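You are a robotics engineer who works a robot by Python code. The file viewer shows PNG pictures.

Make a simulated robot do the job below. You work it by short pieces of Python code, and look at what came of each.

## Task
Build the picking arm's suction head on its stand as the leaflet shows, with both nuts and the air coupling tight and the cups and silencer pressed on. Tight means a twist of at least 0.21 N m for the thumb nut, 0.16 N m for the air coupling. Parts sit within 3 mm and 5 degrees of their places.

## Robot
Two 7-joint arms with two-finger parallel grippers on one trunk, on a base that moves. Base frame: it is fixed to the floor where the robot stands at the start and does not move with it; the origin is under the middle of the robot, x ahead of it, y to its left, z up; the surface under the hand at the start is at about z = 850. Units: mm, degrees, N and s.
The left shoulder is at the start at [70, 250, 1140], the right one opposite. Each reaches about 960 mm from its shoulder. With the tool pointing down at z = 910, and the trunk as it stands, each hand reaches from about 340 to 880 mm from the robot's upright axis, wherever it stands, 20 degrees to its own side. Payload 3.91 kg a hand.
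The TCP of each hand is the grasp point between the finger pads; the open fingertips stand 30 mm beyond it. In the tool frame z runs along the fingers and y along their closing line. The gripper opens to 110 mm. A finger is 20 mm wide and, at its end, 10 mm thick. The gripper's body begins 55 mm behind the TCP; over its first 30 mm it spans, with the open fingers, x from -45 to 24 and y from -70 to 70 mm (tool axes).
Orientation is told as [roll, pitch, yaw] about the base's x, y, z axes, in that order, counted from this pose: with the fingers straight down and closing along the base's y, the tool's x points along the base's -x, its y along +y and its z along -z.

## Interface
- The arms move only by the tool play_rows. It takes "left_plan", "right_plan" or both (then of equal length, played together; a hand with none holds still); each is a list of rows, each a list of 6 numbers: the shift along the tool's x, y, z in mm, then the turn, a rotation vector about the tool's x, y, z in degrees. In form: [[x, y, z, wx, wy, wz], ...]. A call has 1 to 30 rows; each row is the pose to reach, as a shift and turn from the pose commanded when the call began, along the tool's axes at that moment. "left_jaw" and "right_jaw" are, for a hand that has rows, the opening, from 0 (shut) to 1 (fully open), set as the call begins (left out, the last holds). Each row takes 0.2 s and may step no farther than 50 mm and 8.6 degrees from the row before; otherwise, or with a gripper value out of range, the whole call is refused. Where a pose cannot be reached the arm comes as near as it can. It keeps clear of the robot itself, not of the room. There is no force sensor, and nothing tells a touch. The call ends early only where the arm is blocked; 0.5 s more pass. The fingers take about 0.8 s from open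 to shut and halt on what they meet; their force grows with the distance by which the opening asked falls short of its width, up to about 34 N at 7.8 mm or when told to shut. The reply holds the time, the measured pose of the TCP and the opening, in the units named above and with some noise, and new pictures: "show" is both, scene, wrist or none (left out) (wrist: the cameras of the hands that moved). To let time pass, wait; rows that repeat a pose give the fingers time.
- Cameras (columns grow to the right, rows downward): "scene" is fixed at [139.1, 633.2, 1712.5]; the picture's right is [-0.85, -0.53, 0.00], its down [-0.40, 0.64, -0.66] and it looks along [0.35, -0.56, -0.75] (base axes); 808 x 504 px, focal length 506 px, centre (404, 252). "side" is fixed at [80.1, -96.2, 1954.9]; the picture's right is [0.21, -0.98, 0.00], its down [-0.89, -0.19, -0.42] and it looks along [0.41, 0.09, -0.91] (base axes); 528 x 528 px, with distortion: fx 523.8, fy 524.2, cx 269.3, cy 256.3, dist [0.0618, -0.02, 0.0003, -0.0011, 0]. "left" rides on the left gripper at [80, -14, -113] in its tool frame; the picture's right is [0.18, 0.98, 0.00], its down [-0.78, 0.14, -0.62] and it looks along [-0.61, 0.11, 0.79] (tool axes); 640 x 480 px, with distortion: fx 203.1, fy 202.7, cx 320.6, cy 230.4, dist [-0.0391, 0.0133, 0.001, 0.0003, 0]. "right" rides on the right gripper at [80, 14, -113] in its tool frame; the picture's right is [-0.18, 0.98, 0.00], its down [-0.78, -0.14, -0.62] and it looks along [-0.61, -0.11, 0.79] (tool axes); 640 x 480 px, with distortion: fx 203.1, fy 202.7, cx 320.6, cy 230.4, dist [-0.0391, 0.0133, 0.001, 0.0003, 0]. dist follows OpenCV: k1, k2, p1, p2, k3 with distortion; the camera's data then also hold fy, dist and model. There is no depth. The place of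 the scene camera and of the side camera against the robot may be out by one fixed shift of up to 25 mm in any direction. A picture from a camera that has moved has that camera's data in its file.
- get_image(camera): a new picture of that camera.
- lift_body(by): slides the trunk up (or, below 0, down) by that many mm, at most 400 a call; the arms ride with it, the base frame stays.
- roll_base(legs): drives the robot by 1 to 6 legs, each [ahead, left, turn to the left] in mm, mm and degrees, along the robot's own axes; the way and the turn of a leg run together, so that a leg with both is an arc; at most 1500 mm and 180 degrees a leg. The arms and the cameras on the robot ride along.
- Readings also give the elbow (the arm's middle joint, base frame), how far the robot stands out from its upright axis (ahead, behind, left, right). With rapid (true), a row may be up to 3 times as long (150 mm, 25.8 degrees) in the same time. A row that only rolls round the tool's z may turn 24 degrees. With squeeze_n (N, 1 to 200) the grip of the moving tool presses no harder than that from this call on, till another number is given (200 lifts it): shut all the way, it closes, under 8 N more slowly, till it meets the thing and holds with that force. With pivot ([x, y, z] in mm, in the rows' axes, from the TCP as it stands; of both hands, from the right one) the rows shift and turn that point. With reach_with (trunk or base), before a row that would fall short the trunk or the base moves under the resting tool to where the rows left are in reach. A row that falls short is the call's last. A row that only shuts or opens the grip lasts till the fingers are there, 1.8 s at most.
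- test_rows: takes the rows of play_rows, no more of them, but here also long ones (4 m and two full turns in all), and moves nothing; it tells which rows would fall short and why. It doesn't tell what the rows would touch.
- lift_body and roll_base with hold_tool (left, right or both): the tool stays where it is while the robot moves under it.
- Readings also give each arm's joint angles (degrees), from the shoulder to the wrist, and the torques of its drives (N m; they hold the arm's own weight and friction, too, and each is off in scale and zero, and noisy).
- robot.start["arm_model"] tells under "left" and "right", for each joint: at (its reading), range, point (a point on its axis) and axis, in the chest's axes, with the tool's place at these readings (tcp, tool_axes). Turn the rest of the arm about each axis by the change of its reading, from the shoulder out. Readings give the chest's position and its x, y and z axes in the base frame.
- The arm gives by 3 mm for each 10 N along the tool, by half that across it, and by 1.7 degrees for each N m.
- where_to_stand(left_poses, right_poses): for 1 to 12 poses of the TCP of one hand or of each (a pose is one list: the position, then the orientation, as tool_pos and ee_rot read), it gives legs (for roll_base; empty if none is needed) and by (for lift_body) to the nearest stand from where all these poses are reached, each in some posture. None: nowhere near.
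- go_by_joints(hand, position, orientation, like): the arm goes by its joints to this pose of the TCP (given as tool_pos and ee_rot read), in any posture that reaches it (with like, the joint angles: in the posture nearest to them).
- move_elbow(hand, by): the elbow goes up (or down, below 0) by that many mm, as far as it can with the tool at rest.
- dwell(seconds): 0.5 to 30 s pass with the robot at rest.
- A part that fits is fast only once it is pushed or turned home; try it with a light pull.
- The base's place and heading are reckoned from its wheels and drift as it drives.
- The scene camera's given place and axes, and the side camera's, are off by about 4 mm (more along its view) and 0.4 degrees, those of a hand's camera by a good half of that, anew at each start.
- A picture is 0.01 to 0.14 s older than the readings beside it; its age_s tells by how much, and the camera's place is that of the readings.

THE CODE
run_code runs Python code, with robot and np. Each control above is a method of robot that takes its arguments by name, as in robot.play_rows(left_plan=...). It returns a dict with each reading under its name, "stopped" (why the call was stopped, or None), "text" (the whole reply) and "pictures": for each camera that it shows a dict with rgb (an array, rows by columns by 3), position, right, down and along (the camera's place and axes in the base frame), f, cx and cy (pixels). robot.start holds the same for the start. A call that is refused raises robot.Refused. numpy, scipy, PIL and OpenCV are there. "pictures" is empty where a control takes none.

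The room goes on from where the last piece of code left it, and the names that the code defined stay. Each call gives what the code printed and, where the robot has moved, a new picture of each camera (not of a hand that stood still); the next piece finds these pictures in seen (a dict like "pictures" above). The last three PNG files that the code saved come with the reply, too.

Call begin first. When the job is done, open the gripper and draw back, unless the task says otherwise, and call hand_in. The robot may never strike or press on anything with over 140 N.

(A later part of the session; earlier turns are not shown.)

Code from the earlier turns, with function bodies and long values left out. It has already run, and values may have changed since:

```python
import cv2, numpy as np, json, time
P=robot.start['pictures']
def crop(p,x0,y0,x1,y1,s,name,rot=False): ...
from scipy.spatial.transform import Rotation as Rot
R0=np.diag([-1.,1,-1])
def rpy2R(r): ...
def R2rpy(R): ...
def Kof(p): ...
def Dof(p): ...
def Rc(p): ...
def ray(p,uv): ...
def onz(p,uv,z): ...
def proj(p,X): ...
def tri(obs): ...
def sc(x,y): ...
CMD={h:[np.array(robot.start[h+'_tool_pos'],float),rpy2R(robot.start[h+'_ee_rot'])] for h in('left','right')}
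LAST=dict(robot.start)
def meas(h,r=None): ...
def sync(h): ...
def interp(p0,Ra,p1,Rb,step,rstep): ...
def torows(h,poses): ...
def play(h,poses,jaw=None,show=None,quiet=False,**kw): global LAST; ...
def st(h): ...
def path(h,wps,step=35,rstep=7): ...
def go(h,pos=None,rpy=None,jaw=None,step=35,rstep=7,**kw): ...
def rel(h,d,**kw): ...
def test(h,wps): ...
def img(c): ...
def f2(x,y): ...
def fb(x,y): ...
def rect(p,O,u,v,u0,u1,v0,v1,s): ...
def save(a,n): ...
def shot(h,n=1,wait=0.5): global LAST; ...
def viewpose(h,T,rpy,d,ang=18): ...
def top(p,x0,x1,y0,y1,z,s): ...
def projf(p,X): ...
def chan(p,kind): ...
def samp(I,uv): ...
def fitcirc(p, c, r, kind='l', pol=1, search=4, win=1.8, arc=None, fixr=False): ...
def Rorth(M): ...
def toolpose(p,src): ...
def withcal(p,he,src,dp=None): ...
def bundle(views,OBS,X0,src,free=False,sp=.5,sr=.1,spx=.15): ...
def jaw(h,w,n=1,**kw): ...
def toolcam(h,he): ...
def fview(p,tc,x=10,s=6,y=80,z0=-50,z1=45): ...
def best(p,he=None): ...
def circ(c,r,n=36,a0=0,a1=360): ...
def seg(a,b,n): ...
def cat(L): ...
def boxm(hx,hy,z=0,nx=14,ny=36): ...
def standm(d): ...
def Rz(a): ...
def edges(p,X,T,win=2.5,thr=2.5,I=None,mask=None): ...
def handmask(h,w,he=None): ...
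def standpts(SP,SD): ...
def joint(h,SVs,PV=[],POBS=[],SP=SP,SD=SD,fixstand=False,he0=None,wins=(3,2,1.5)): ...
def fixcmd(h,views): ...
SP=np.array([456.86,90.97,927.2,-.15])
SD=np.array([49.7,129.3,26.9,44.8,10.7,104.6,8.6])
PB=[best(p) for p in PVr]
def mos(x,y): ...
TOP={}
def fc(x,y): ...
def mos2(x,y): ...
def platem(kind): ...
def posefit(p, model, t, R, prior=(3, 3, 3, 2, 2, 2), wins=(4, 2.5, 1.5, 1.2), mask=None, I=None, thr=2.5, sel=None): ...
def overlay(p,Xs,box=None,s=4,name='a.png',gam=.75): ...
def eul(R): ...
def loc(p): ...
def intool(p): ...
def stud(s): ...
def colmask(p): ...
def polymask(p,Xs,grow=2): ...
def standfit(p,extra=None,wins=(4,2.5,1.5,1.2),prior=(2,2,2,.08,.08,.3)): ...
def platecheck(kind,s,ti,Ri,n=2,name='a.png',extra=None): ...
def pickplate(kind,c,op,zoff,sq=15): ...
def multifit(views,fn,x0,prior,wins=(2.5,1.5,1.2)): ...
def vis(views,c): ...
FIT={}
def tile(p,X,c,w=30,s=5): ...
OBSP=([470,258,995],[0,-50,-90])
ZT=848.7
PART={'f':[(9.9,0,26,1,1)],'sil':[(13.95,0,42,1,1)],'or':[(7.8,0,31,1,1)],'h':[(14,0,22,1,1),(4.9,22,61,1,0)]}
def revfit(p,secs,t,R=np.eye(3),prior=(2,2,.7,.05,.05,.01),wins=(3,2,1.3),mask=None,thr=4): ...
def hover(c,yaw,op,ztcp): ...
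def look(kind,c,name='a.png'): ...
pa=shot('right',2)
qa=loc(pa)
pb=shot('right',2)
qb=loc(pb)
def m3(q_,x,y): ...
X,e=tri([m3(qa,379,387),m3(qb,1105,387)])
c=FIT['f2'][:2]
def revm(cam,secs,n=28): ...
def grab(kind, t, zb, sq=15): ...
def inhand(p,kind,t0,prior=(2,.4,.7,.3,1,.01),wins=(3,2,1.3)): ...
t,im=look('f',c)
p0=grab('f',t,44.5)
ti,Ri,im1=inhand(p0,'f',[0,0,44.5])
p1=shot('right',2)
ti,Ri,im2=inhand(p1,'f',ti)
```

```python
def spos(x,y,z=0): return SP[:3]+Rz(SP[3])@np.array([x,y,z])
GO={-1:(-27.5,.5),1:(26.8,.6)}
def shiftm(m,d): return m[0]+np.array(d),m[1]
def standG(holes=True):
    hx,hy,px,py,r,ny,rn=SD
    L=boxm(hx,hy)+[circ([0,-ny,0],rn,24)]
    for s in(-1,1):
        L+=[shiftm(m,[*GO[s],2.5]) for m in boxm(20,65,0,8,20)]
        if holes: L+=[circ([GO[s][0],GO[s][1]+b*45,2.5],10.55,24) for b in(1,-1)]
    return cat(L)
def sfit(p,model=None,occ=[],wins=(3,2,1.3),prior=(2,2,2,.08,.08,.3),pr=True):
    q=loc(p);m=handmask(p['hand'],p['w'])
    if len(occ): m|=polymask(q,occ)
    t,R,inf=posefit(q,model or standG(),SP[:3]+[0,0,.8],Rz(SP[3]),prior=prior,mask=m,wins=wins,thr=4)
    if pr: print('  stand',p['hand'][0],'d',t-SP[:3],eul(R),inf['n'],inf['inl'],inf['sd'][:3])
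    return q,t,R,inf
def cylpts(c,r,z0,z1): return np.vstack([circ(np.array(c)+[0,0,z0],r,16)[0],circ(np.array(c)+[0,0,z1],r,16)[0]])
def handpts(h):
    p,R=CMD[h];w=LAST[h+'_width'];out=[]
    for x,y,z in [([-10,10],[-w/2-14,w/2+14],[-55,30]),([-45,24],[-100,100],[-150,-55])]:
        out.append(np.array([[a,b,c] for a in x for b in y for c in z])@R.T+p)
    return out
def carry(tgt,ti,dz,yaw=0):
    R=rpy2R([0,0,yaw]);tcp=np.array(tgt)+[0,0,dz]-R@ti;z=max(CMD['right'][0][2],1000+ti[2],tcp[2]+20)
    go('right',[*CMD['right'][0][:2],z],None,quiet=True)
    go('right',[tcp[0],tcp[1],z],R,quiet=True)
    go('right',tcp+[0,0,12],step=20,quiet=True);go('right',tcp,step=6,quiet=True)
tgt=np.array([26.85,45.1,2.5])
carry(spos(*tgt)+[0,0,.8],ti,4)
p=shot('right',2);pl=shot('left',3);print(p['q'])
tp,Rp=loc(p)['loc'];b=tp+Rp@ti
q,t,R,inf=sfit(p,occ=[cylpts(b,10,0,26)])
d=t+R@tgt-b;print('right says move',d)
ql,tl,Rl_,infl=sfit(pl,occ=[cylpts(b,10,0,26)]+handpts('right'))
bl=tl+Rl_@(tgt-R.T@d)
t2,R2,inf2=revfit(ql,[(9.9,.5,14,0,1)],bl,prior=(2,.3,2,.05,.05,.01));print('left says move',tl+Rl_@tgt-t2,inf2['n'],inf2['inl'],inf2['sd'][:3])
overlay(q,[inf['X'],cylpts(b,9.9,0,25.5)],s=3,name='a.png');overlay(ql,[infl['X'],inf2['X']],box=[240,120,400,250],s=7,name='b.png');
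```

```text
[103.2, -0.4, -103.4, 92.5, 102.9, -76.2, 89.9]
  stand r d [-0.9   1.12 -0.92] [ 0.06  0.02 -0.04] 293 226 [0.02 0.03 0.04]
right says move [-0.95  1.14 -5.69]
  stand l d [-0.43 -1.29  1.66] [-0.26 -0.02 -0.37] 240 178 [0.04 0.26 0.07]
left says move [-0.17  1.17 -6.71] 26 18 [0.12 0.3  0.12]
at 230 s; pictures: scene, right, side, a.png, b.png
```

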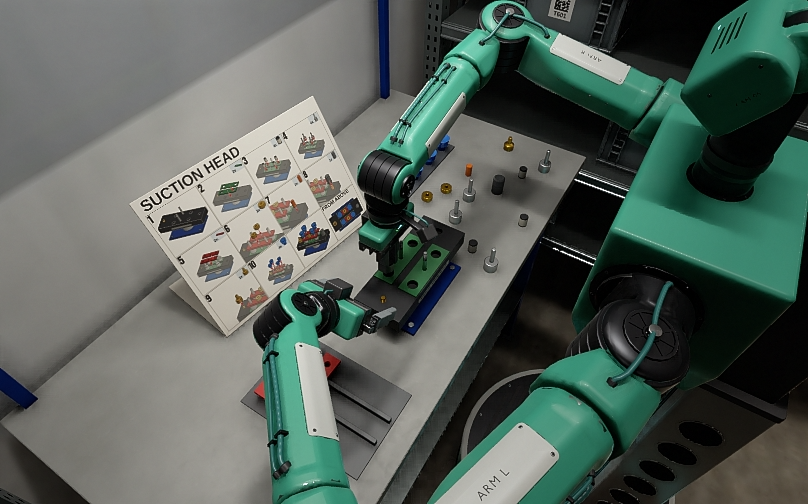

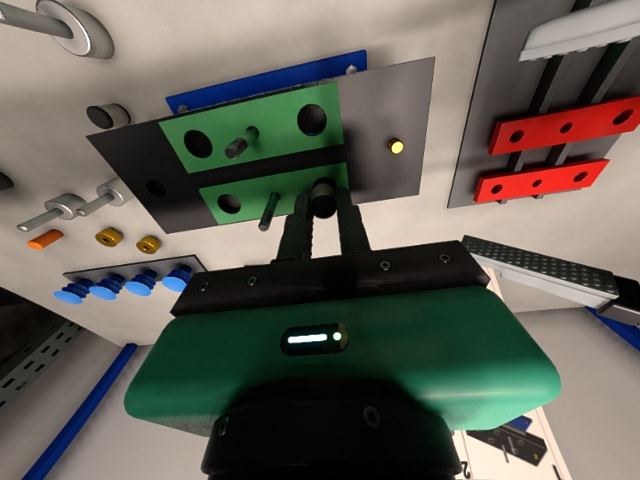

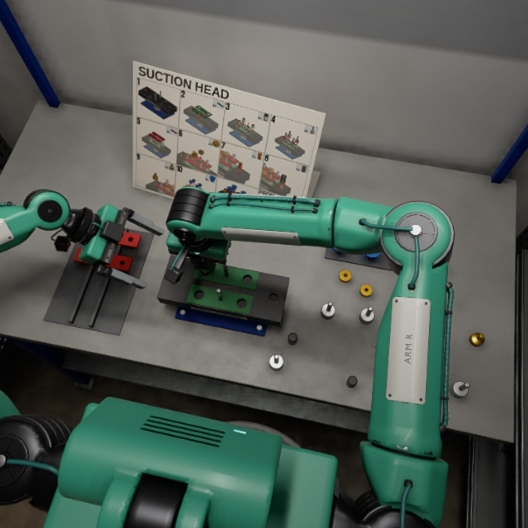

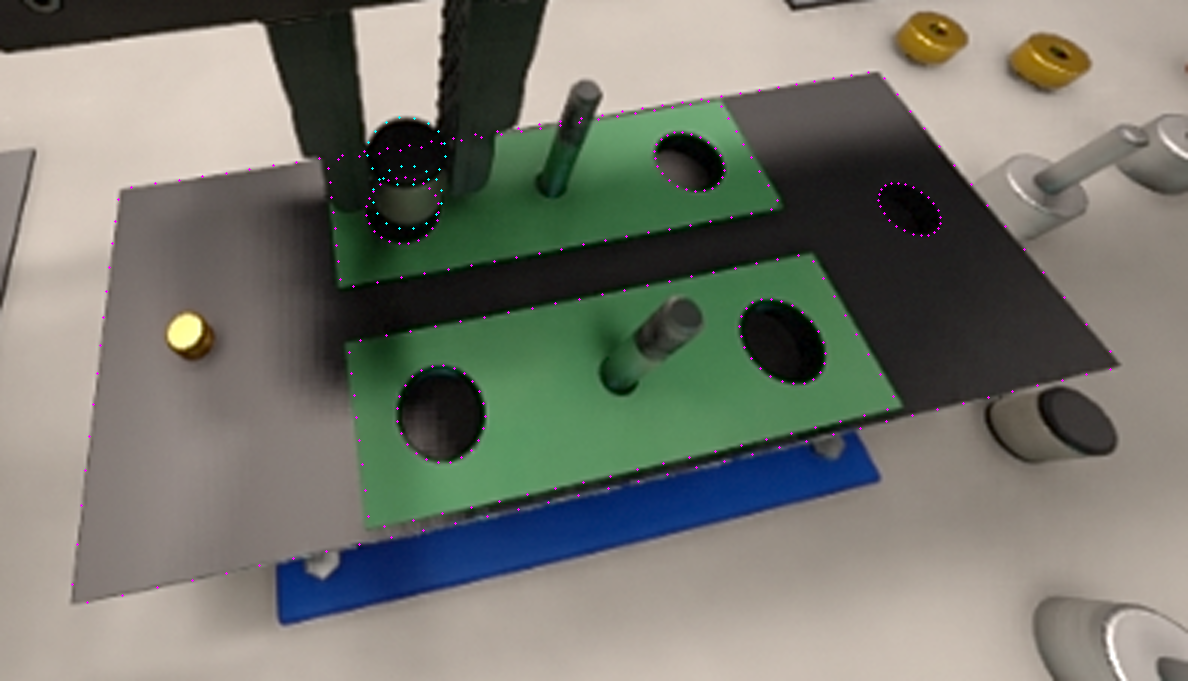

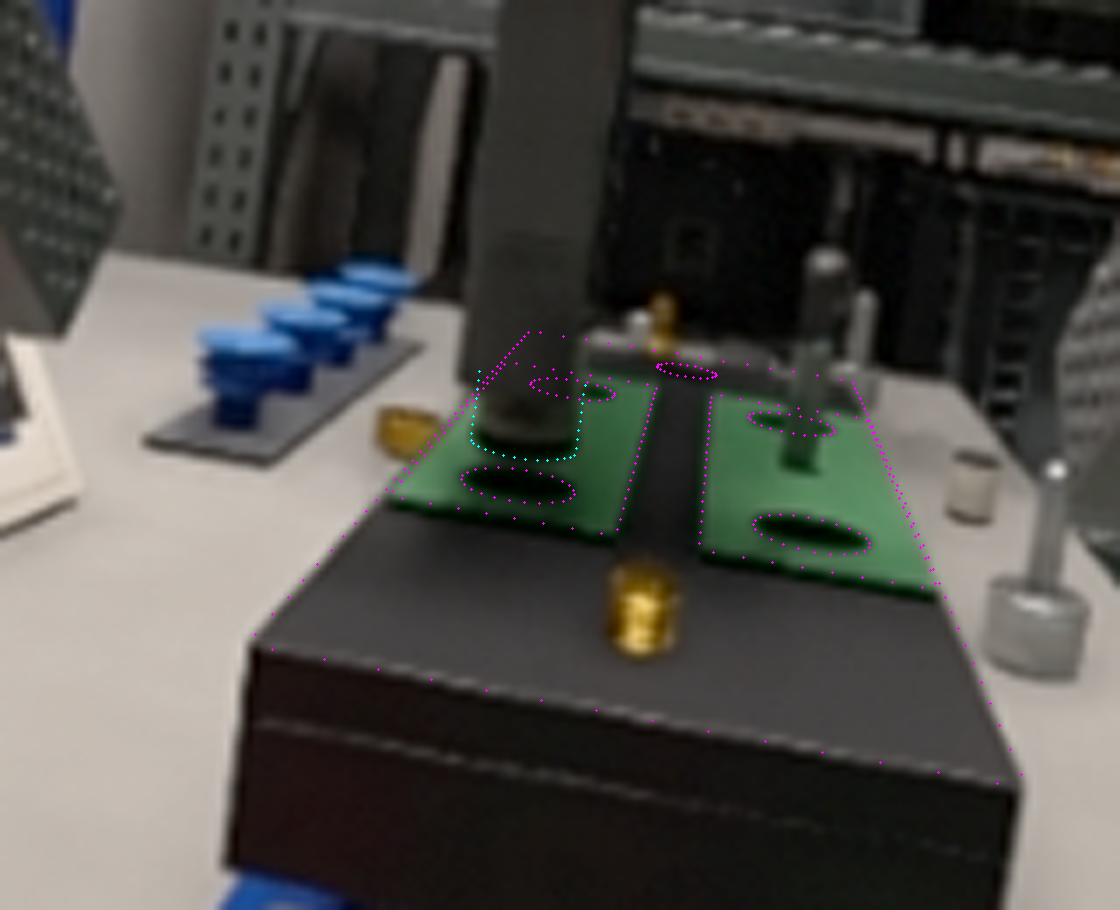

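```python
def rays_tri(L):
    A=np.zeros((3,3));b=np.zeros(3)
    for o,X,w in L:
        d=(X-o)/np.linalg.norm(X-o);M=(np.eye(3)-np.outer(d,d))*w;A+=M;b+=M@o
    return np.linalg.solve(A,b)
def align(tgt,ti,rad,h,lsec,model=None,occ_extra=[],show=True,uselft=True):
    p=shot('right',2);pl=shot('left',3)
    tp,Rp=loc(p)['loc'];b=tp+Rp@ti
    q,t,R,inf=sfit(p,model,occ=[cylpts(b,rad,0,h)]+occ_extra)
    br=R.T@(b-t)
    ql,tl,Rl_,infl=sfit(pl,model,occ=[cylpts(b,rad,0,h)]+handpts('right')+occ_extra)
    t2,R2,inf2=revfit(ql,lsec,tl+Rl_@br,prior=(2,.3,2,.05,.05,.01));bl=Rl_.T@(t2-tl)
    bb=rays_tri([(R.T@(q['position']-t),br,1),(Rl_.T@(ql['position']-tl),bl,.3)])
    print('  move: right',tgt-br,'left',tgt-bl,inf2['n'],inf2['inl'],'both',tgt-bb);st('right')
    if show:
        u=projf(q,b);ul=projf(ql,t2)
        i1=tile(q,[inf['X'],circ(b,rad,24)[0],circ(t+R@tgt,rad,24)[0]],b,w=60,s=5)
        i2=tile(ql,[infl['X'],inf2['X']],t2,w=40,s=7.5)
        save(np.hstack([i1,i2]),'a.png')
    return R@(tgt-bb),R@(tgt-br)
def zerr(h='right',n=1):
    p=shot(h,1);best(p);e=p['free'][0]-p['cmd'][0];print('  z',round(p['cmd'][0][2],1),'err',e,'w',p['w'],'tq',LAST[h+'_joint torques']);return e,p
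rel('right',[-.3,1.1,-3.5],step=3,quiet=True)
d,dr=align(tgt,ti,9.9,26,[(9.9,.5,14,0,1)])
```

```text
stand r d [-0.54  0.74 -0.89] [ 0.08 -0.   -0.04] 284 214 [0.02 0.03 0.04]
  stand l d [-0.4  -1.16  1.64] [-0.27 -0.03 -0.37] 227 172 [0.04 0.25 0.07]
  move: right [-0.31 -0.36 -2.13] left [ 0.27 -0.34  0.38] 30 22 both [-0.87 -0.22 -0.17]
r t 232.2 pos [484.9 136.5 975.4] rpy [ 0.1  0.  -0.2] err [ 0.65 -0.73 -0.07] [ 0.1 -0.  -0.2] w 19.4
at 232 s; pictures: scene, right, side, a.png
```

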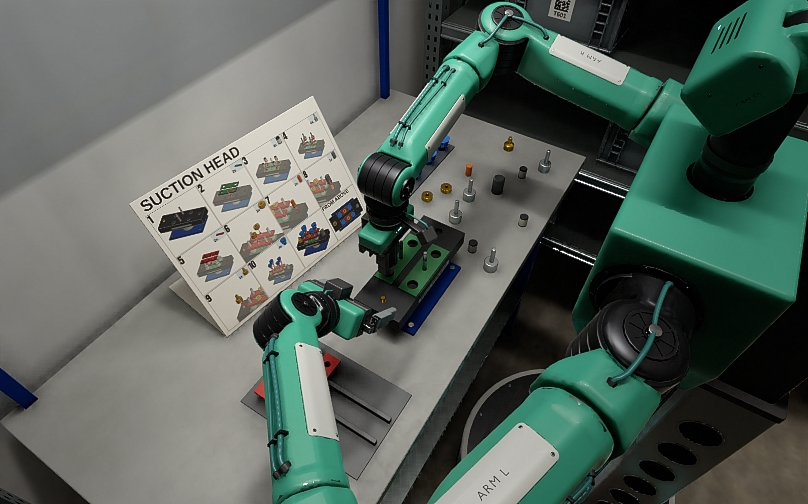

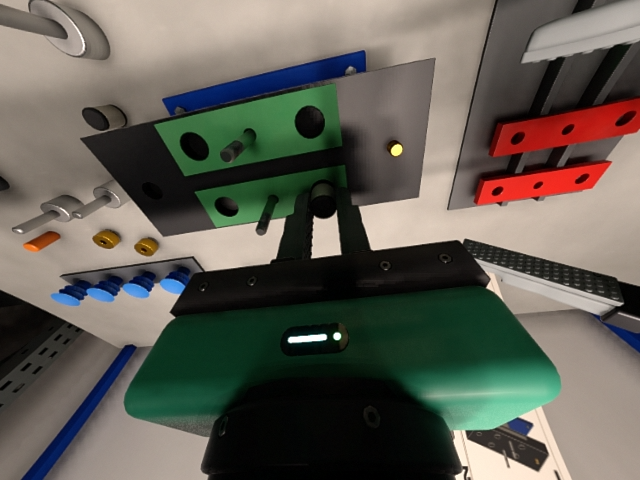

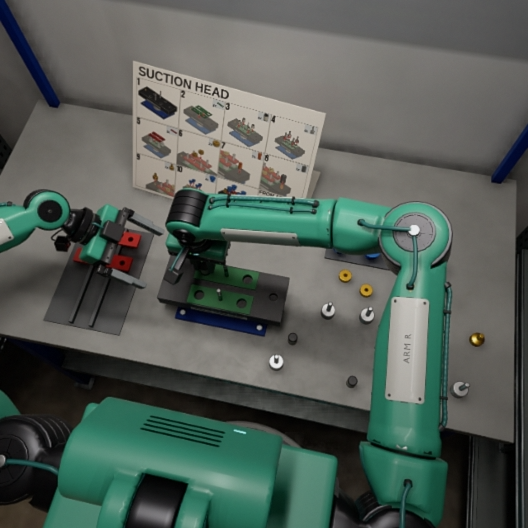

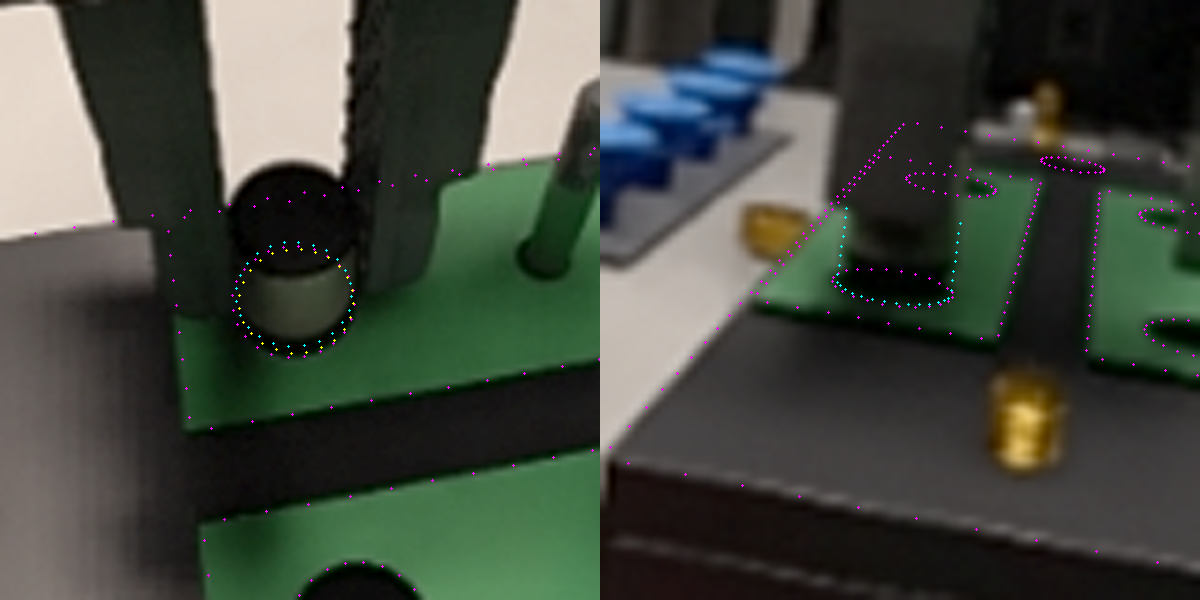

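```python
rel('right',[0,-.3,0],quiet=True)
def sdz(p,model=None,occ=[]):
    q,t,R,inf=sfit(p,model,occ=occ,pr=False);return t-SP[:3]
for dz in(3,3,3,2,2):
    rel('right',[0,0,-dz],step=1.5,quiet=True);e,p=zerr()
    tp,Rp=loc(p)['loc'];b=tp+Rp@ti
    s=sdz(p,occ=[cylpts(b,10,0,26)]);print('     stand d',s,'bottom over block',b[2]-SP[2]-s[2])
    t3,_,im=inhand(p,'f',ti,wins=(1.5,1.2))
    if s[2]<-2.2: break
save(im,'a.png')
```

```text
z 972.5 err [ 0.12 -0.77  0.61] w 19.4 tq [23.28, 0.04, 9.88, -2.31, 0.46, -0.03, -0.02]
     stand d [-0.21  0.65 -0.83] bottom over block 1.6293135503264011
inhand [ 1.52  0.02 43.94] [-0.07  1.06 -0.  ] 33 27 [0.22 0.1  0.52] w 19.4
  z 969.5 err [0.66 0.32 1.65] w 19.4 tq [23.8, 0.67, 10.35, -1.76, 0.41, -0.13, 0.05]
     stand d [-0.51 -0.11 -1.48] bottom over block -0.7199142214074072
inhand [ 0.12 -0.25 45.03] [ 0.01 -0.7  -0.  ] 33 24 [0.24 0.11 0.54] w 19.4
  z 966.5 err [ 0.08  0.09 -0.23] w 19.4 tq [23.84, -0.48, 10.7, -2.52, 0.33, 0.3, 0.01]
     stand d [-0.63  0.39 -0.96] bottom over block -4.234509785379032
inhand [-0.47 -0.3  45.22] [-0.06 -1.71  0.  ] 26 16 [0.36 0.13 0.56] w 19.4
  z 964.5 err [ 1.49 -0.03  0.6 ] w 19.4 tq [23.48, -0.89, 9.9, -2.22, 0.45, 0.41, 0.05]
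     stand d [-1.    0.41 -1.41] bottom over block -5.787548366454075
inhand [ 0.19 -0.23 44.82] [-0.02 -0.77  0.  ] 21 13 [0.43 0.13 0.6 ] w 19.4
  z 962.5 err [0.77 0.26 1.44] w 19.4 tq [23.29, -0.55, 9.63, -2.44, 0.43, 0.33, -0.1]
     stand d [-0.63  0.41 -1.21] bottom over block -7.992198889298265
inhand [ 0.59 -0.51 44.27] [-0.01  0.09 -0.  ] 15 7 [0.5  0.15 0.64] w 19.4
at 238 s; pictures: scene, right, side, a.png
```

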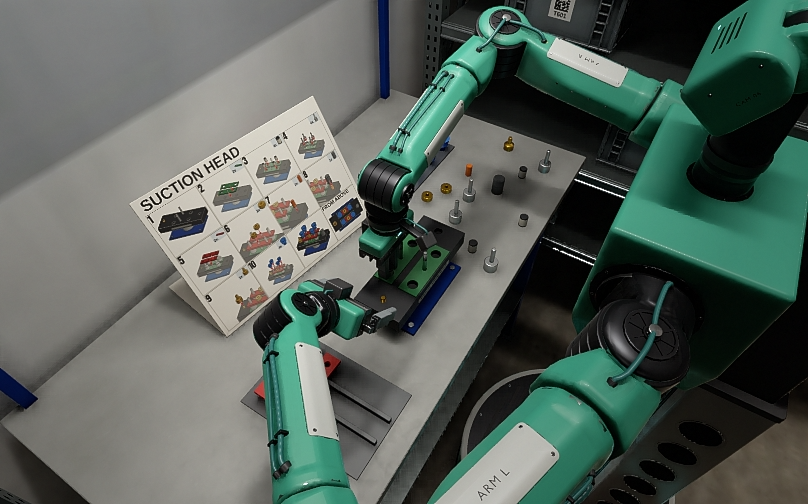

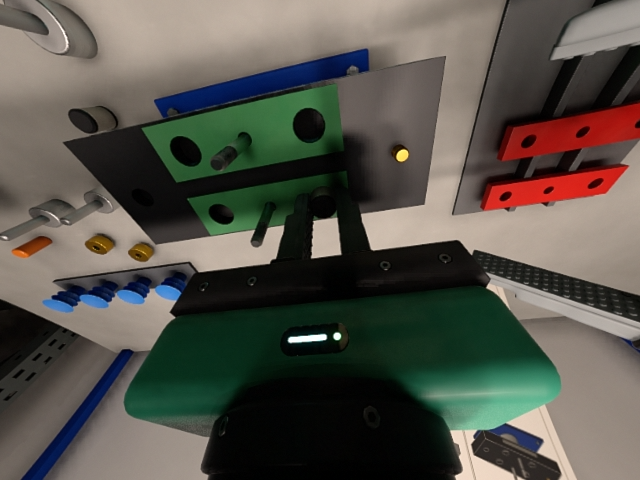

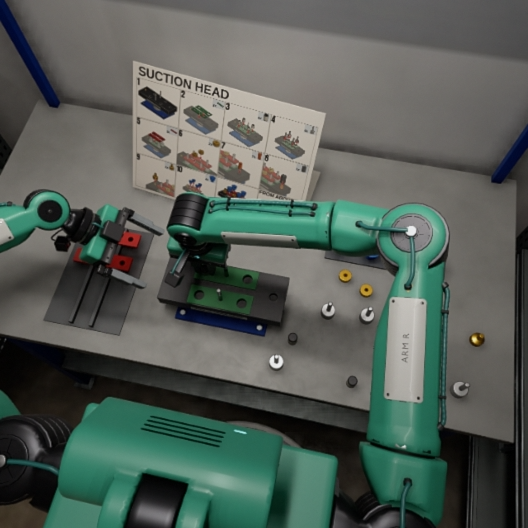

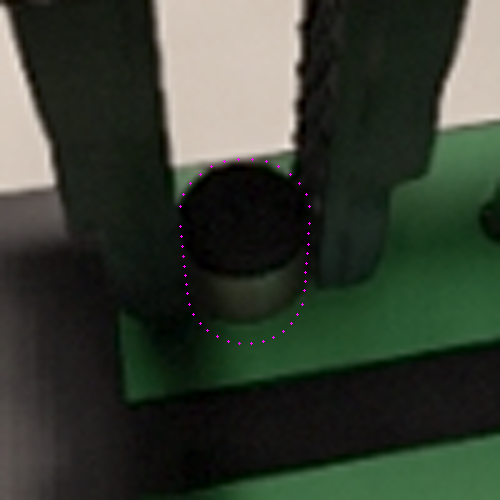

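```python
for dz in(1.5,1.5):
    rel('right',[0,0,-dz],step=1.5,quiet=True);e,p=zerr()
    tp,Rp=loc(p)['loc'];b=tp+Rp@ti
    s=sdz(p,occ=[cylpts(b,10,0,26)]);print('     stand d',s,'bottom over block',b[2]-SP[2]-s[2])
im1=tile(intool(p),[],[0,0,30],w=40,s=6)
jaw('right',30,quiet=True);p=shot('right',2);im2=tile(intool(p),[],[0,0,30],w=40,s=6)
rel('right',[0,0,40],step=10,quiet=True);rel('right',[0,0,40],quiet=True)
pl=shot('left',3);ql,tl,Rl_,infl=sfit(pl,occ=[cylpts(b,10,0,26)])
c_=tl+Rl_@[26.9,44.9,0]
im3=tile(ql,[circ(c_+[0,0,15],9.9,24)[0]],c_,w=40,s=6)
save(np.hstack([im1,im2,im3]),'a.png')
```

```text
z 961.0 err [ 1.21 -0.5   0.47] w 19.4 tq [23.09, -0.46, 10.33, -1.73, 0.48, 0.31, 0.03]
     stand d [-0.88  0.38 -0.86] bottom over block -9.838826823891736
  z 959.5 err [ 0.65 -0.38  1.56] w 19.4 tq [22.02, -0.89, 9.43, -2.57, 0.47, 0.35, 0.03]
     stand d [-1.02  0.41 -1.8 ] bottom over block -10.402620560980267
  stand l d [-0.33 -0.85  1.81] [-0.31 -0.06 -0.33] 285 198 [0.04 0.24 0.07]
at 244 s; pictures: scene, right, side, a.png
```

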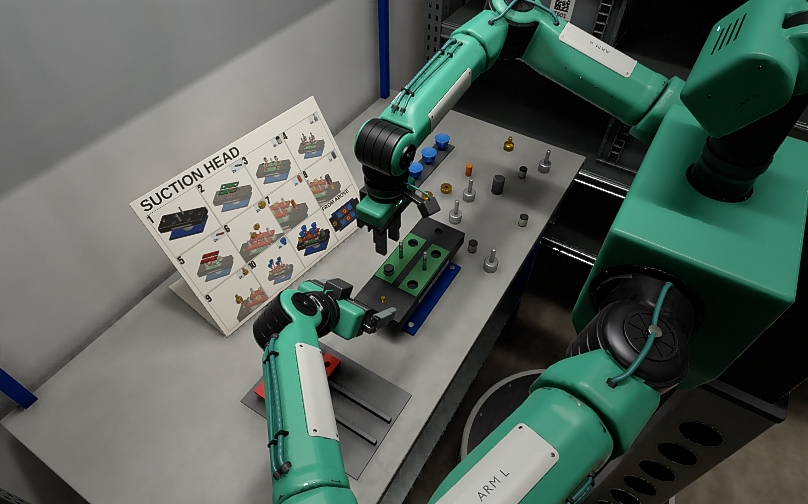

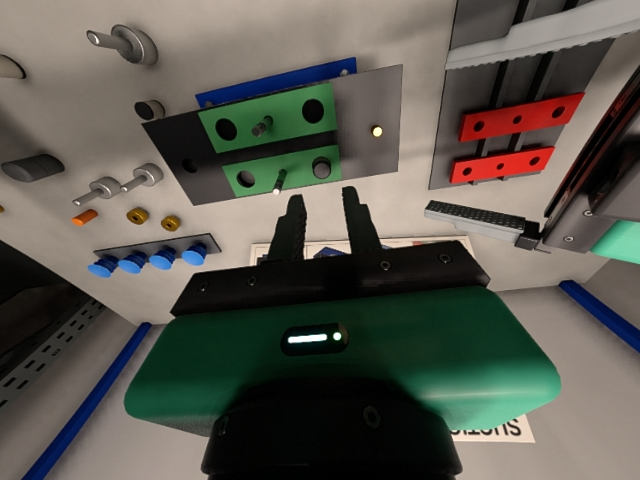

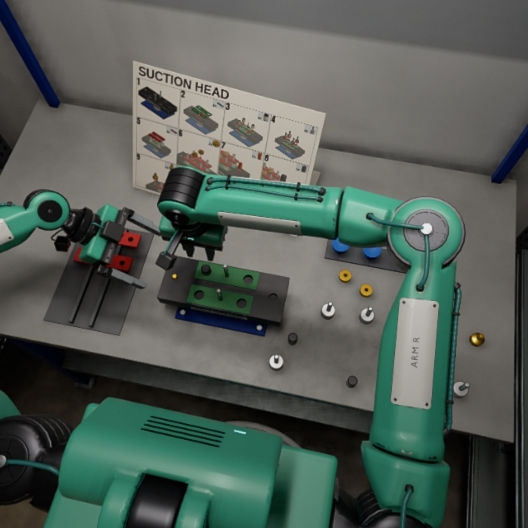

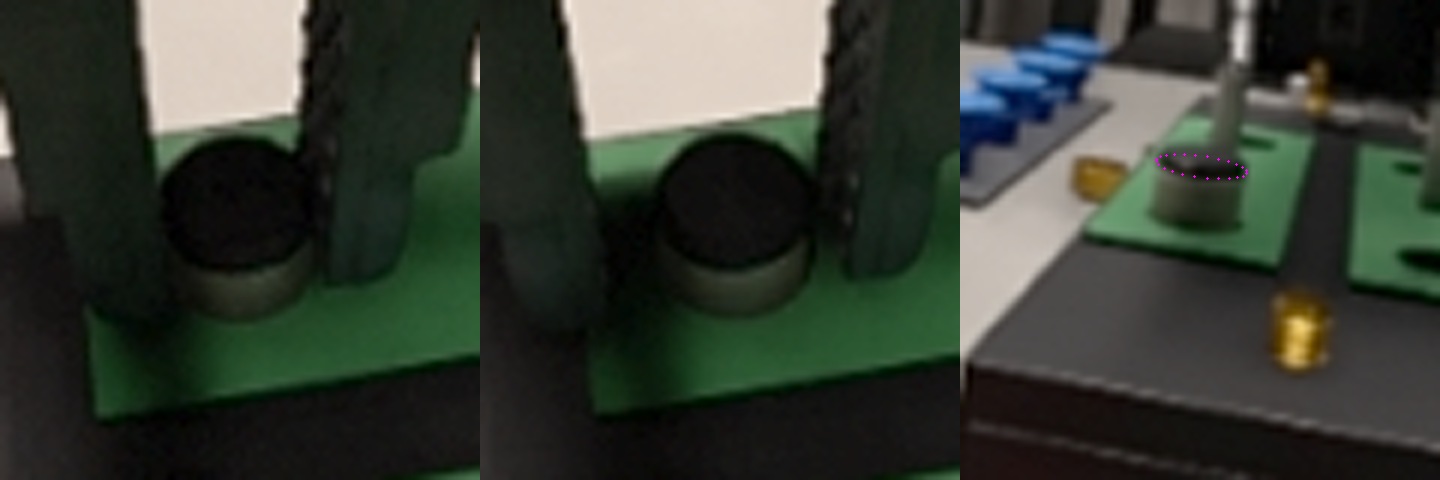

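```python
def pick(kind,c,yaw,op,zb,sq=15,hov=22,tol=2.5,mininl=22):
    hover(c,yaw,op,ZT+zb+hov)
    t,im=look(kind,c);save(im,'c.png')
    assert np.linalg.norm(t[:2]-c[:2])<tol and LOOKINF['inl']>=mininl,'part not where expected'
    p0=grab(kind,t,zb,sq)
    ti,Ri,im1=inhand(p0,kind,[0,0,zb])
    rel('right',[0,0,40],step=12,quiet=True)
    p1=shot('right',2);ti2,Ri,im2=inhand(p1,kind,ti)
    save(np.hstack([im,im1,im2]),'c.png')
    return (ti+ti2)/2
def look(kind,c,name='a.png'):
    global LOOKINF
    p=shot('right',2);q=loc(p)
    t,R,inf=revfit(q,PART[kind],[c[0],c[1],ZT],mask=handmask('right',p['w']));LOOKINF=inf
    print('look',t,'d',t-[c[0],c[1],ZT],inf['n'],inf['inl'],inf['sd'][:3],'free-cmd',p['free'][0]-p['cmd'][0])
    return t,tile(q,[inf['X']],t+[0,0,15],w=50,s=5)
ti=pick('f',FIT['f3'][:2],0,36,44.5)
assert 18<LAST['right_width']<21
tgt=np.array([26.85,-44.5,2.5])
carry(spos(*tgt)+[-.3,.7,0],ti,4.5)
d,dr=align(tgt,ti,9.9,26,[(9.9,.5,14,0,1)])
```

```text
look [ 333.78 -202.71  848.7 ] d [0. 0. 0.] 0 0 [2.  2.  0.7] free-cmd [  4.96   4.53 112.35]
Traceback (most recent call last):
  File "code36", line 18, in <module>
    ti=pick('f',FIT['f3'][:2],0,36,44.5)
  File "code36", line 5, in pick
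    assert np.linalg.norm(t[:2]-c[:2])<tol and LOOKINF['inl']>=mininl,'part not where expected'
           ^^^^^^^^^^^^^^^^^^^^^^^^^^^^^^^^^^^^^^^^^^^^^^^^^^^^^^^^^^
AssertionError: part not where expected
at 249 s; pictures: scene, right, side, c.png
```

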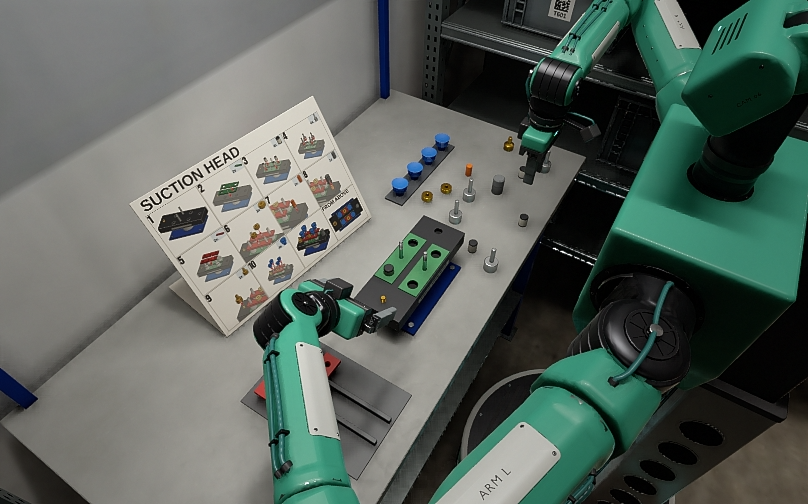

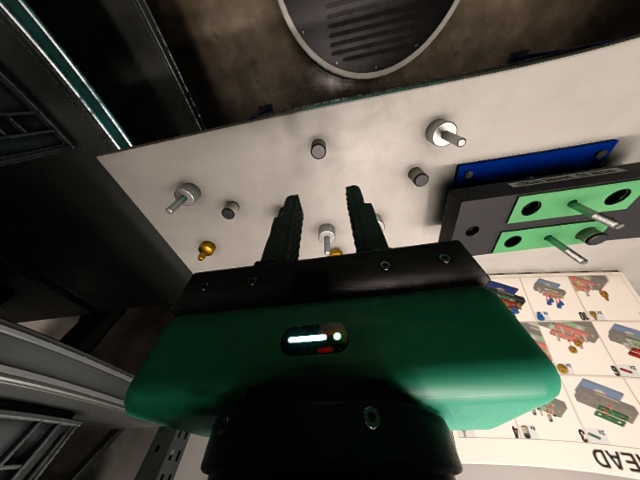

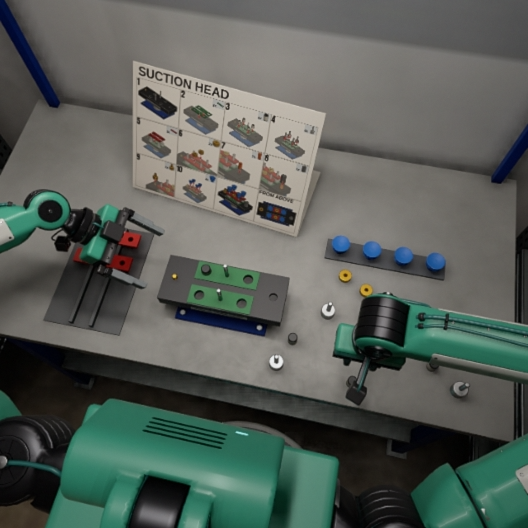

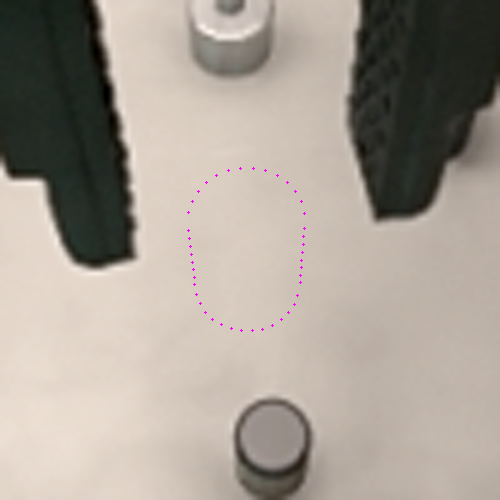

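```python
print(LAST['text'])
def play(h,poses,jaw=None,show=None,quiet=False,tol=7,**kw):
    global LAST,LASTPLAY
    for i in range(0,len(poses),30):
        ch=poses[i:i+30]
        a={h+'_plan':torows(h,ch)}
        if jaw is not None: a[h+'_jaw']=float(np.clip(jaw/110.,0,1))
        if show and i+30>=len(poses): a['show']=show
        r=robot.play_rows(**a,**kw); LAST=r;LASTPLAY=r
        CMD[h]=[ch[-1][0].copy(),ch[-1][1].copy()]
        p,R=meas(h);e=np.linalg.norm(p-CMD[h][0]);er=np.degrees(Rot.from_matrix(R@CMD[h][1].T).magnitude())
        if r['stopped'] or e>tol or er>3 or 'short' in r['text']:
            print('STOPPED',r['stopped'],e,er); print(r['text']); sync(h); raise RuntimeError('stopped or short')
    if not quiet: st(h)
    return r
sync('right');print(CMD['right'])
for yaw in(0,90,-90,45):
    print(yaw);test('right',[([333.8,-202.7,1000],[0,0,yaw]),([333.8,-202.7,893],[0,0,yaw])])
```

```text
time: 248.8
left_tool_pos: [471.0, 258.6, 994.1]
left_ee_rot: [-0.3, -50.0, -89.4]
left_width: 110.3
left_joint angles: [99.2, 76.5, -108.3, 118.7, 133.2, -52.2, -67.3]
left_joint torques: [16.54, -4.02, 9.9, 0.95, 0.29, 0.5, 0.13]
left_elbow: [182.6, 633.0, 1178.8]
right_tool_pos: [339.0, -198.8, 1028.3]
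right_ee_rot: [-0.2, 0.3, -0.2]
right_width: 35.8
right_joint angles: [114.1, 54.3, -103.9, 144.1, 103.2, -82.6, 87.4]
right_joint torques: [13.95, -4.83, 6.55, -2.2, 0.45, -0.1, 0.02]
right_elbow: [298.8, -566.8, 1265.4]
trunk travel left (down, up): [-602.0, 338.0]
robot x, y, heading: [0.7, 2.1, -0.1]
stands out: [540.0, 290.0, 712.0, 637.0]
chest position: [3.8, 0.5, 1166.8]
chest axes: [[1.0, 0.0, -0.0029], [0.0, 1.0, -0.0005], [0.0029, 0.0005, 1.0]]
[array([ 339. , -198.8, 1028.3]), array([[-1.  ,  0.  , -0.01],
       [ 0.  ,  1.  , -0.  ],
       [ 0.01, -0.  , -1.  ]])]
0
right hand would fall short: row 1, 2 (row 1: joint 4 at its end (1 is at the shoulder); short by 25.0 mm and 0.0 degrees; another posture of the arm reaches the last pose; with reach_with the robot looks for a place from which the rows are in reach)
90
right hand would fall short: row 1, 2 (row 1: joint 4 at its end (1 is at the shoulder); short by 22.0 mm and 65.0 degrees; another posture of the arm reaches the last pose; with reach_with the robot looks for a place from which the rows are in reach)
-90
right hand would fall short: row 1, 2 (row 1: joint 4 at its end (1 is at the shoulder); short by 21.0 mm and 62.0 degrees; another posture of the arm reaches the last pose; with reach_with the robot looks for a place from which the rows are in reach)
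45
right hand would fall short: row 1, 2 (row 1: joint 4 at its end (1 is at the shoulder); short by 23.0 mm and 34.0 degrees; another posture of the arm reaches the last pose; with reach_with the robot looks for a place from which the rows are in reach)
at 249 s; pictures: scene, side
```

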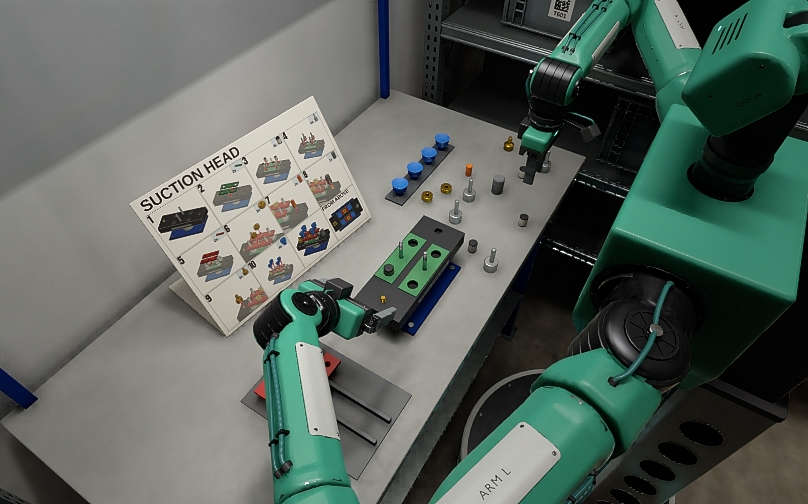

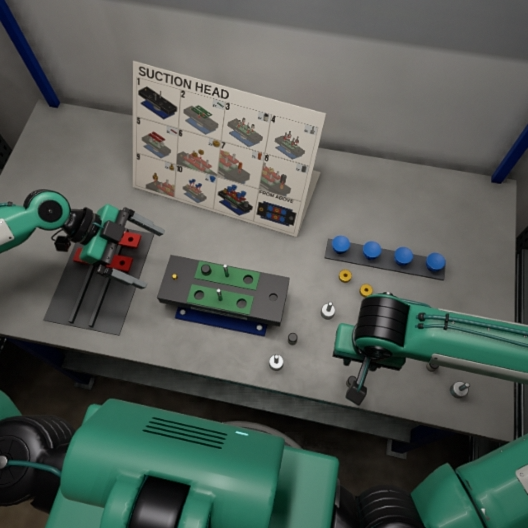

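```python
go('right',[440,-200,1040],[0,0,0])
r=robot.lift_body(by=180,hold_tool='both');LAST=r;print(r['text'])
def resync(h,n=5):
    # re-estimate the commanded pose from several small moves
    sync(h);vs=[]
    for d in [(0,0,4),(4,0,0),(0,4,0),(-4,0,0),(0,-4,0),(0,0,-4)][:n+1]:
        rel(h,d,quiet=True);vs.append(shot(h,1))
    fixcmd(h,vs)
resync('right');resync('left')
go('left',*OBSP)
test('right',[([333.8,-202.7,1040],[0,0,0]),([333.8,-202.7,893],[0,0,0])])
```

```text
r t 249.8 pos [ 441.  -196.4 1039.8] rpy [ 0.4  0.4 -0.1] err [ 1.   3.6 -0.2] [ 0.4  0.4 -0.1] w 35.8
time: 252.0
left_tool_pos: [469.3, 259.7, 993.7]
left_ee_rot: [-0.3, -50.0, -89.4]
left_width: 110.3
left_joint angles: [98.1, 75.5, -112.3, 117.9, 133.3, -48.8, -71.2]
left_joint torques: [17.14, -2.8, 9.09, 2.32, 0.21, 0.27, 0.21]
left_elbow: [185.3, 634.2, 1205.2]
right_tool_pos: [439.0, -198.0, 1035.3]
right_ee_rot: [0.3, 0.7, -0.2]
right_width: 35.8
right_joint angles: [105.6, 51.6, -102.7, 128.4, 97.9, -83.5, 75.5]
right_joint torques: [18.14, -3.44, 8.42, -1.46, 0.56, -0.11, -0.07]
right_elbow: [325.3, -548.0, 1265.4]
trunk travel left (down, up): [-632.0, 308.0]
robot x, y, heading: [0.9, 1.8, -0.1]
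stands out: [540.0, 290.0, 711.0, 625.0]
chest position: [3.5, 1.0, 1196.7]
chest axes: [[1.0, 0.0001, -0.0029], [-0.0001, 1.0, -0.0004], [0.0029, 0.0004, 1.0]]
stopped: the arm was blocked; the commanded pose is now the measured one
right rot [-0.01 -0.05 -0.01] shift at hand [ 0.22 -0.34 -1.08] sd [0.23 0.38 0.67]
left rot [-0.06  0.01 -0.02] shift at hand [0.24 0.78 0.66] sd [0.65 0.43 0.37]
l t 265.5 pos [470.  258.1 994.4] rpy [ -0.3 -50.1 -90. ] err [ 0.   0.1 -0.6] [-0.1   0.19 -0.23] w 110.3
right hand would fall short: row 1, 2 (row 1: joint 4 at its end (1 is at the shoulder); short by 9.0 mm and 0.0 degrees; another posture of the arm reaches the last pose; with reach_with the robot looks for a place from which the rows are in reach)
at 265 s; pictures: scene, right, side
```

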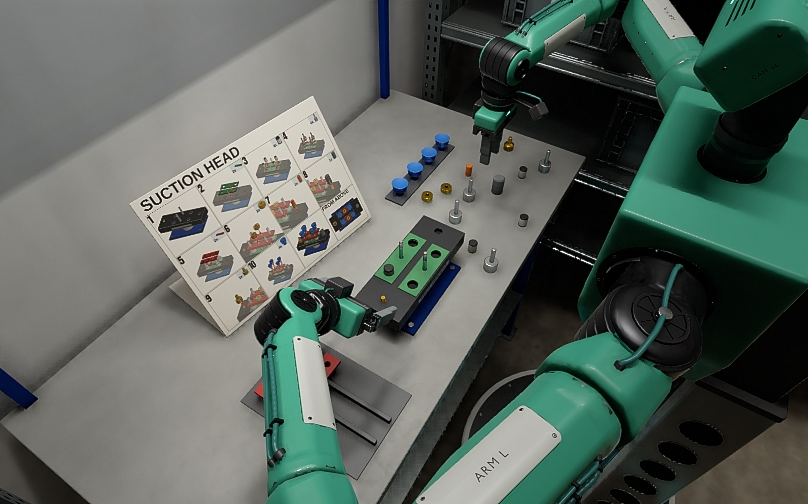

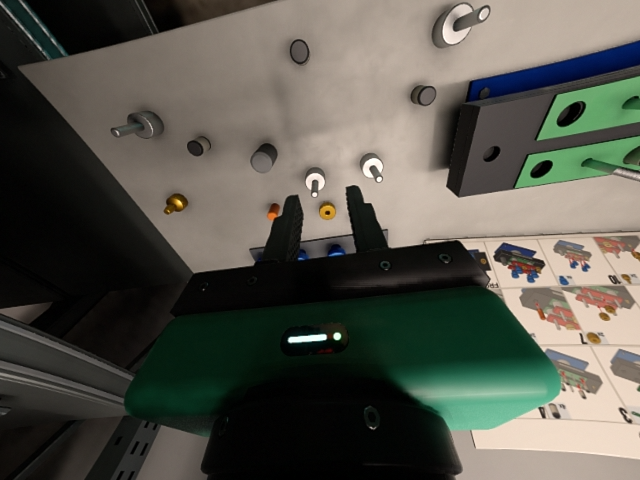

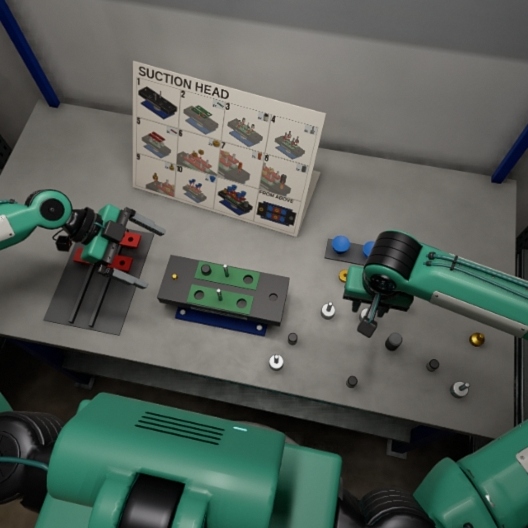

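```python
print(LAST['text'])
sc_=img('scene');sd_=img('side')
im=sc_['rgb'].copy()
e=np.array(LAST['right_elbow']);print(proj(sc_,e),proj(sd_,e))
a=(255*(im/255.)**.55).astype('u1');crop(a,380,0,808,260,3.5,'a.png')
a=(255*(P['scene']['rgb']/255.)**.55).astype('u1');crop(a,380,0,808,260,3.5,'b.png')
a=(255*(P['right']['rgb']/255.)**.55).astype('u1');crop(a,0,0,640,480,2,'c.png',True)
```

```text
time: 265.5
left_tool_pos: [470.0, 258.1, 994.4]
left_ee_rot: [-0.3, -50.1, -90.0]
left_width: 110.3
left_joint angles: [97.6, 75.3, -111.3, 117.8, 133.3, -49.3, -71.0]
left_joint torques: [15.92, -3.18, 9.53, 1.82, 0.24, 0.4, 0.07]
left_elbow: [189.4, 631.6, 1203.4]
right_tool_pos: [439.8, -198.7, 1035.5]
right_ee_rot: [0.3, 0.7, -0.2]
right_width: 35.8
right_joint angles: [105.4, 51.6, -102.4, 128.3, 97.9, -83.7, 75.4]
right_joint torques: [17.1, -3.69, 8.98, -1.7, 0.51, -0.08, -0.02]
right_elbow: [324.7, -551.3, 1262.7]
left joints allow a turn about the tool's z of: [100.0, -250.0]
trunk travel left (down, up): [-632.0, 308.0]
robot x, y, heading: [0.7, 2.1, -0.1]
stands out: [541.0, 290.0, 710.0, 625.0]
chest position: [4.4, 1.5, 1197.6]
chest axes: [[1.0, 0.0, -0.0031], [0.0, 1.0, -0.0004], [0.0031, 0.0004, 1.0]]
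[[625.83  -2.95]] [[655.92 380.72]]
at 265 s; pictures: a.png, b.png, c.png
```

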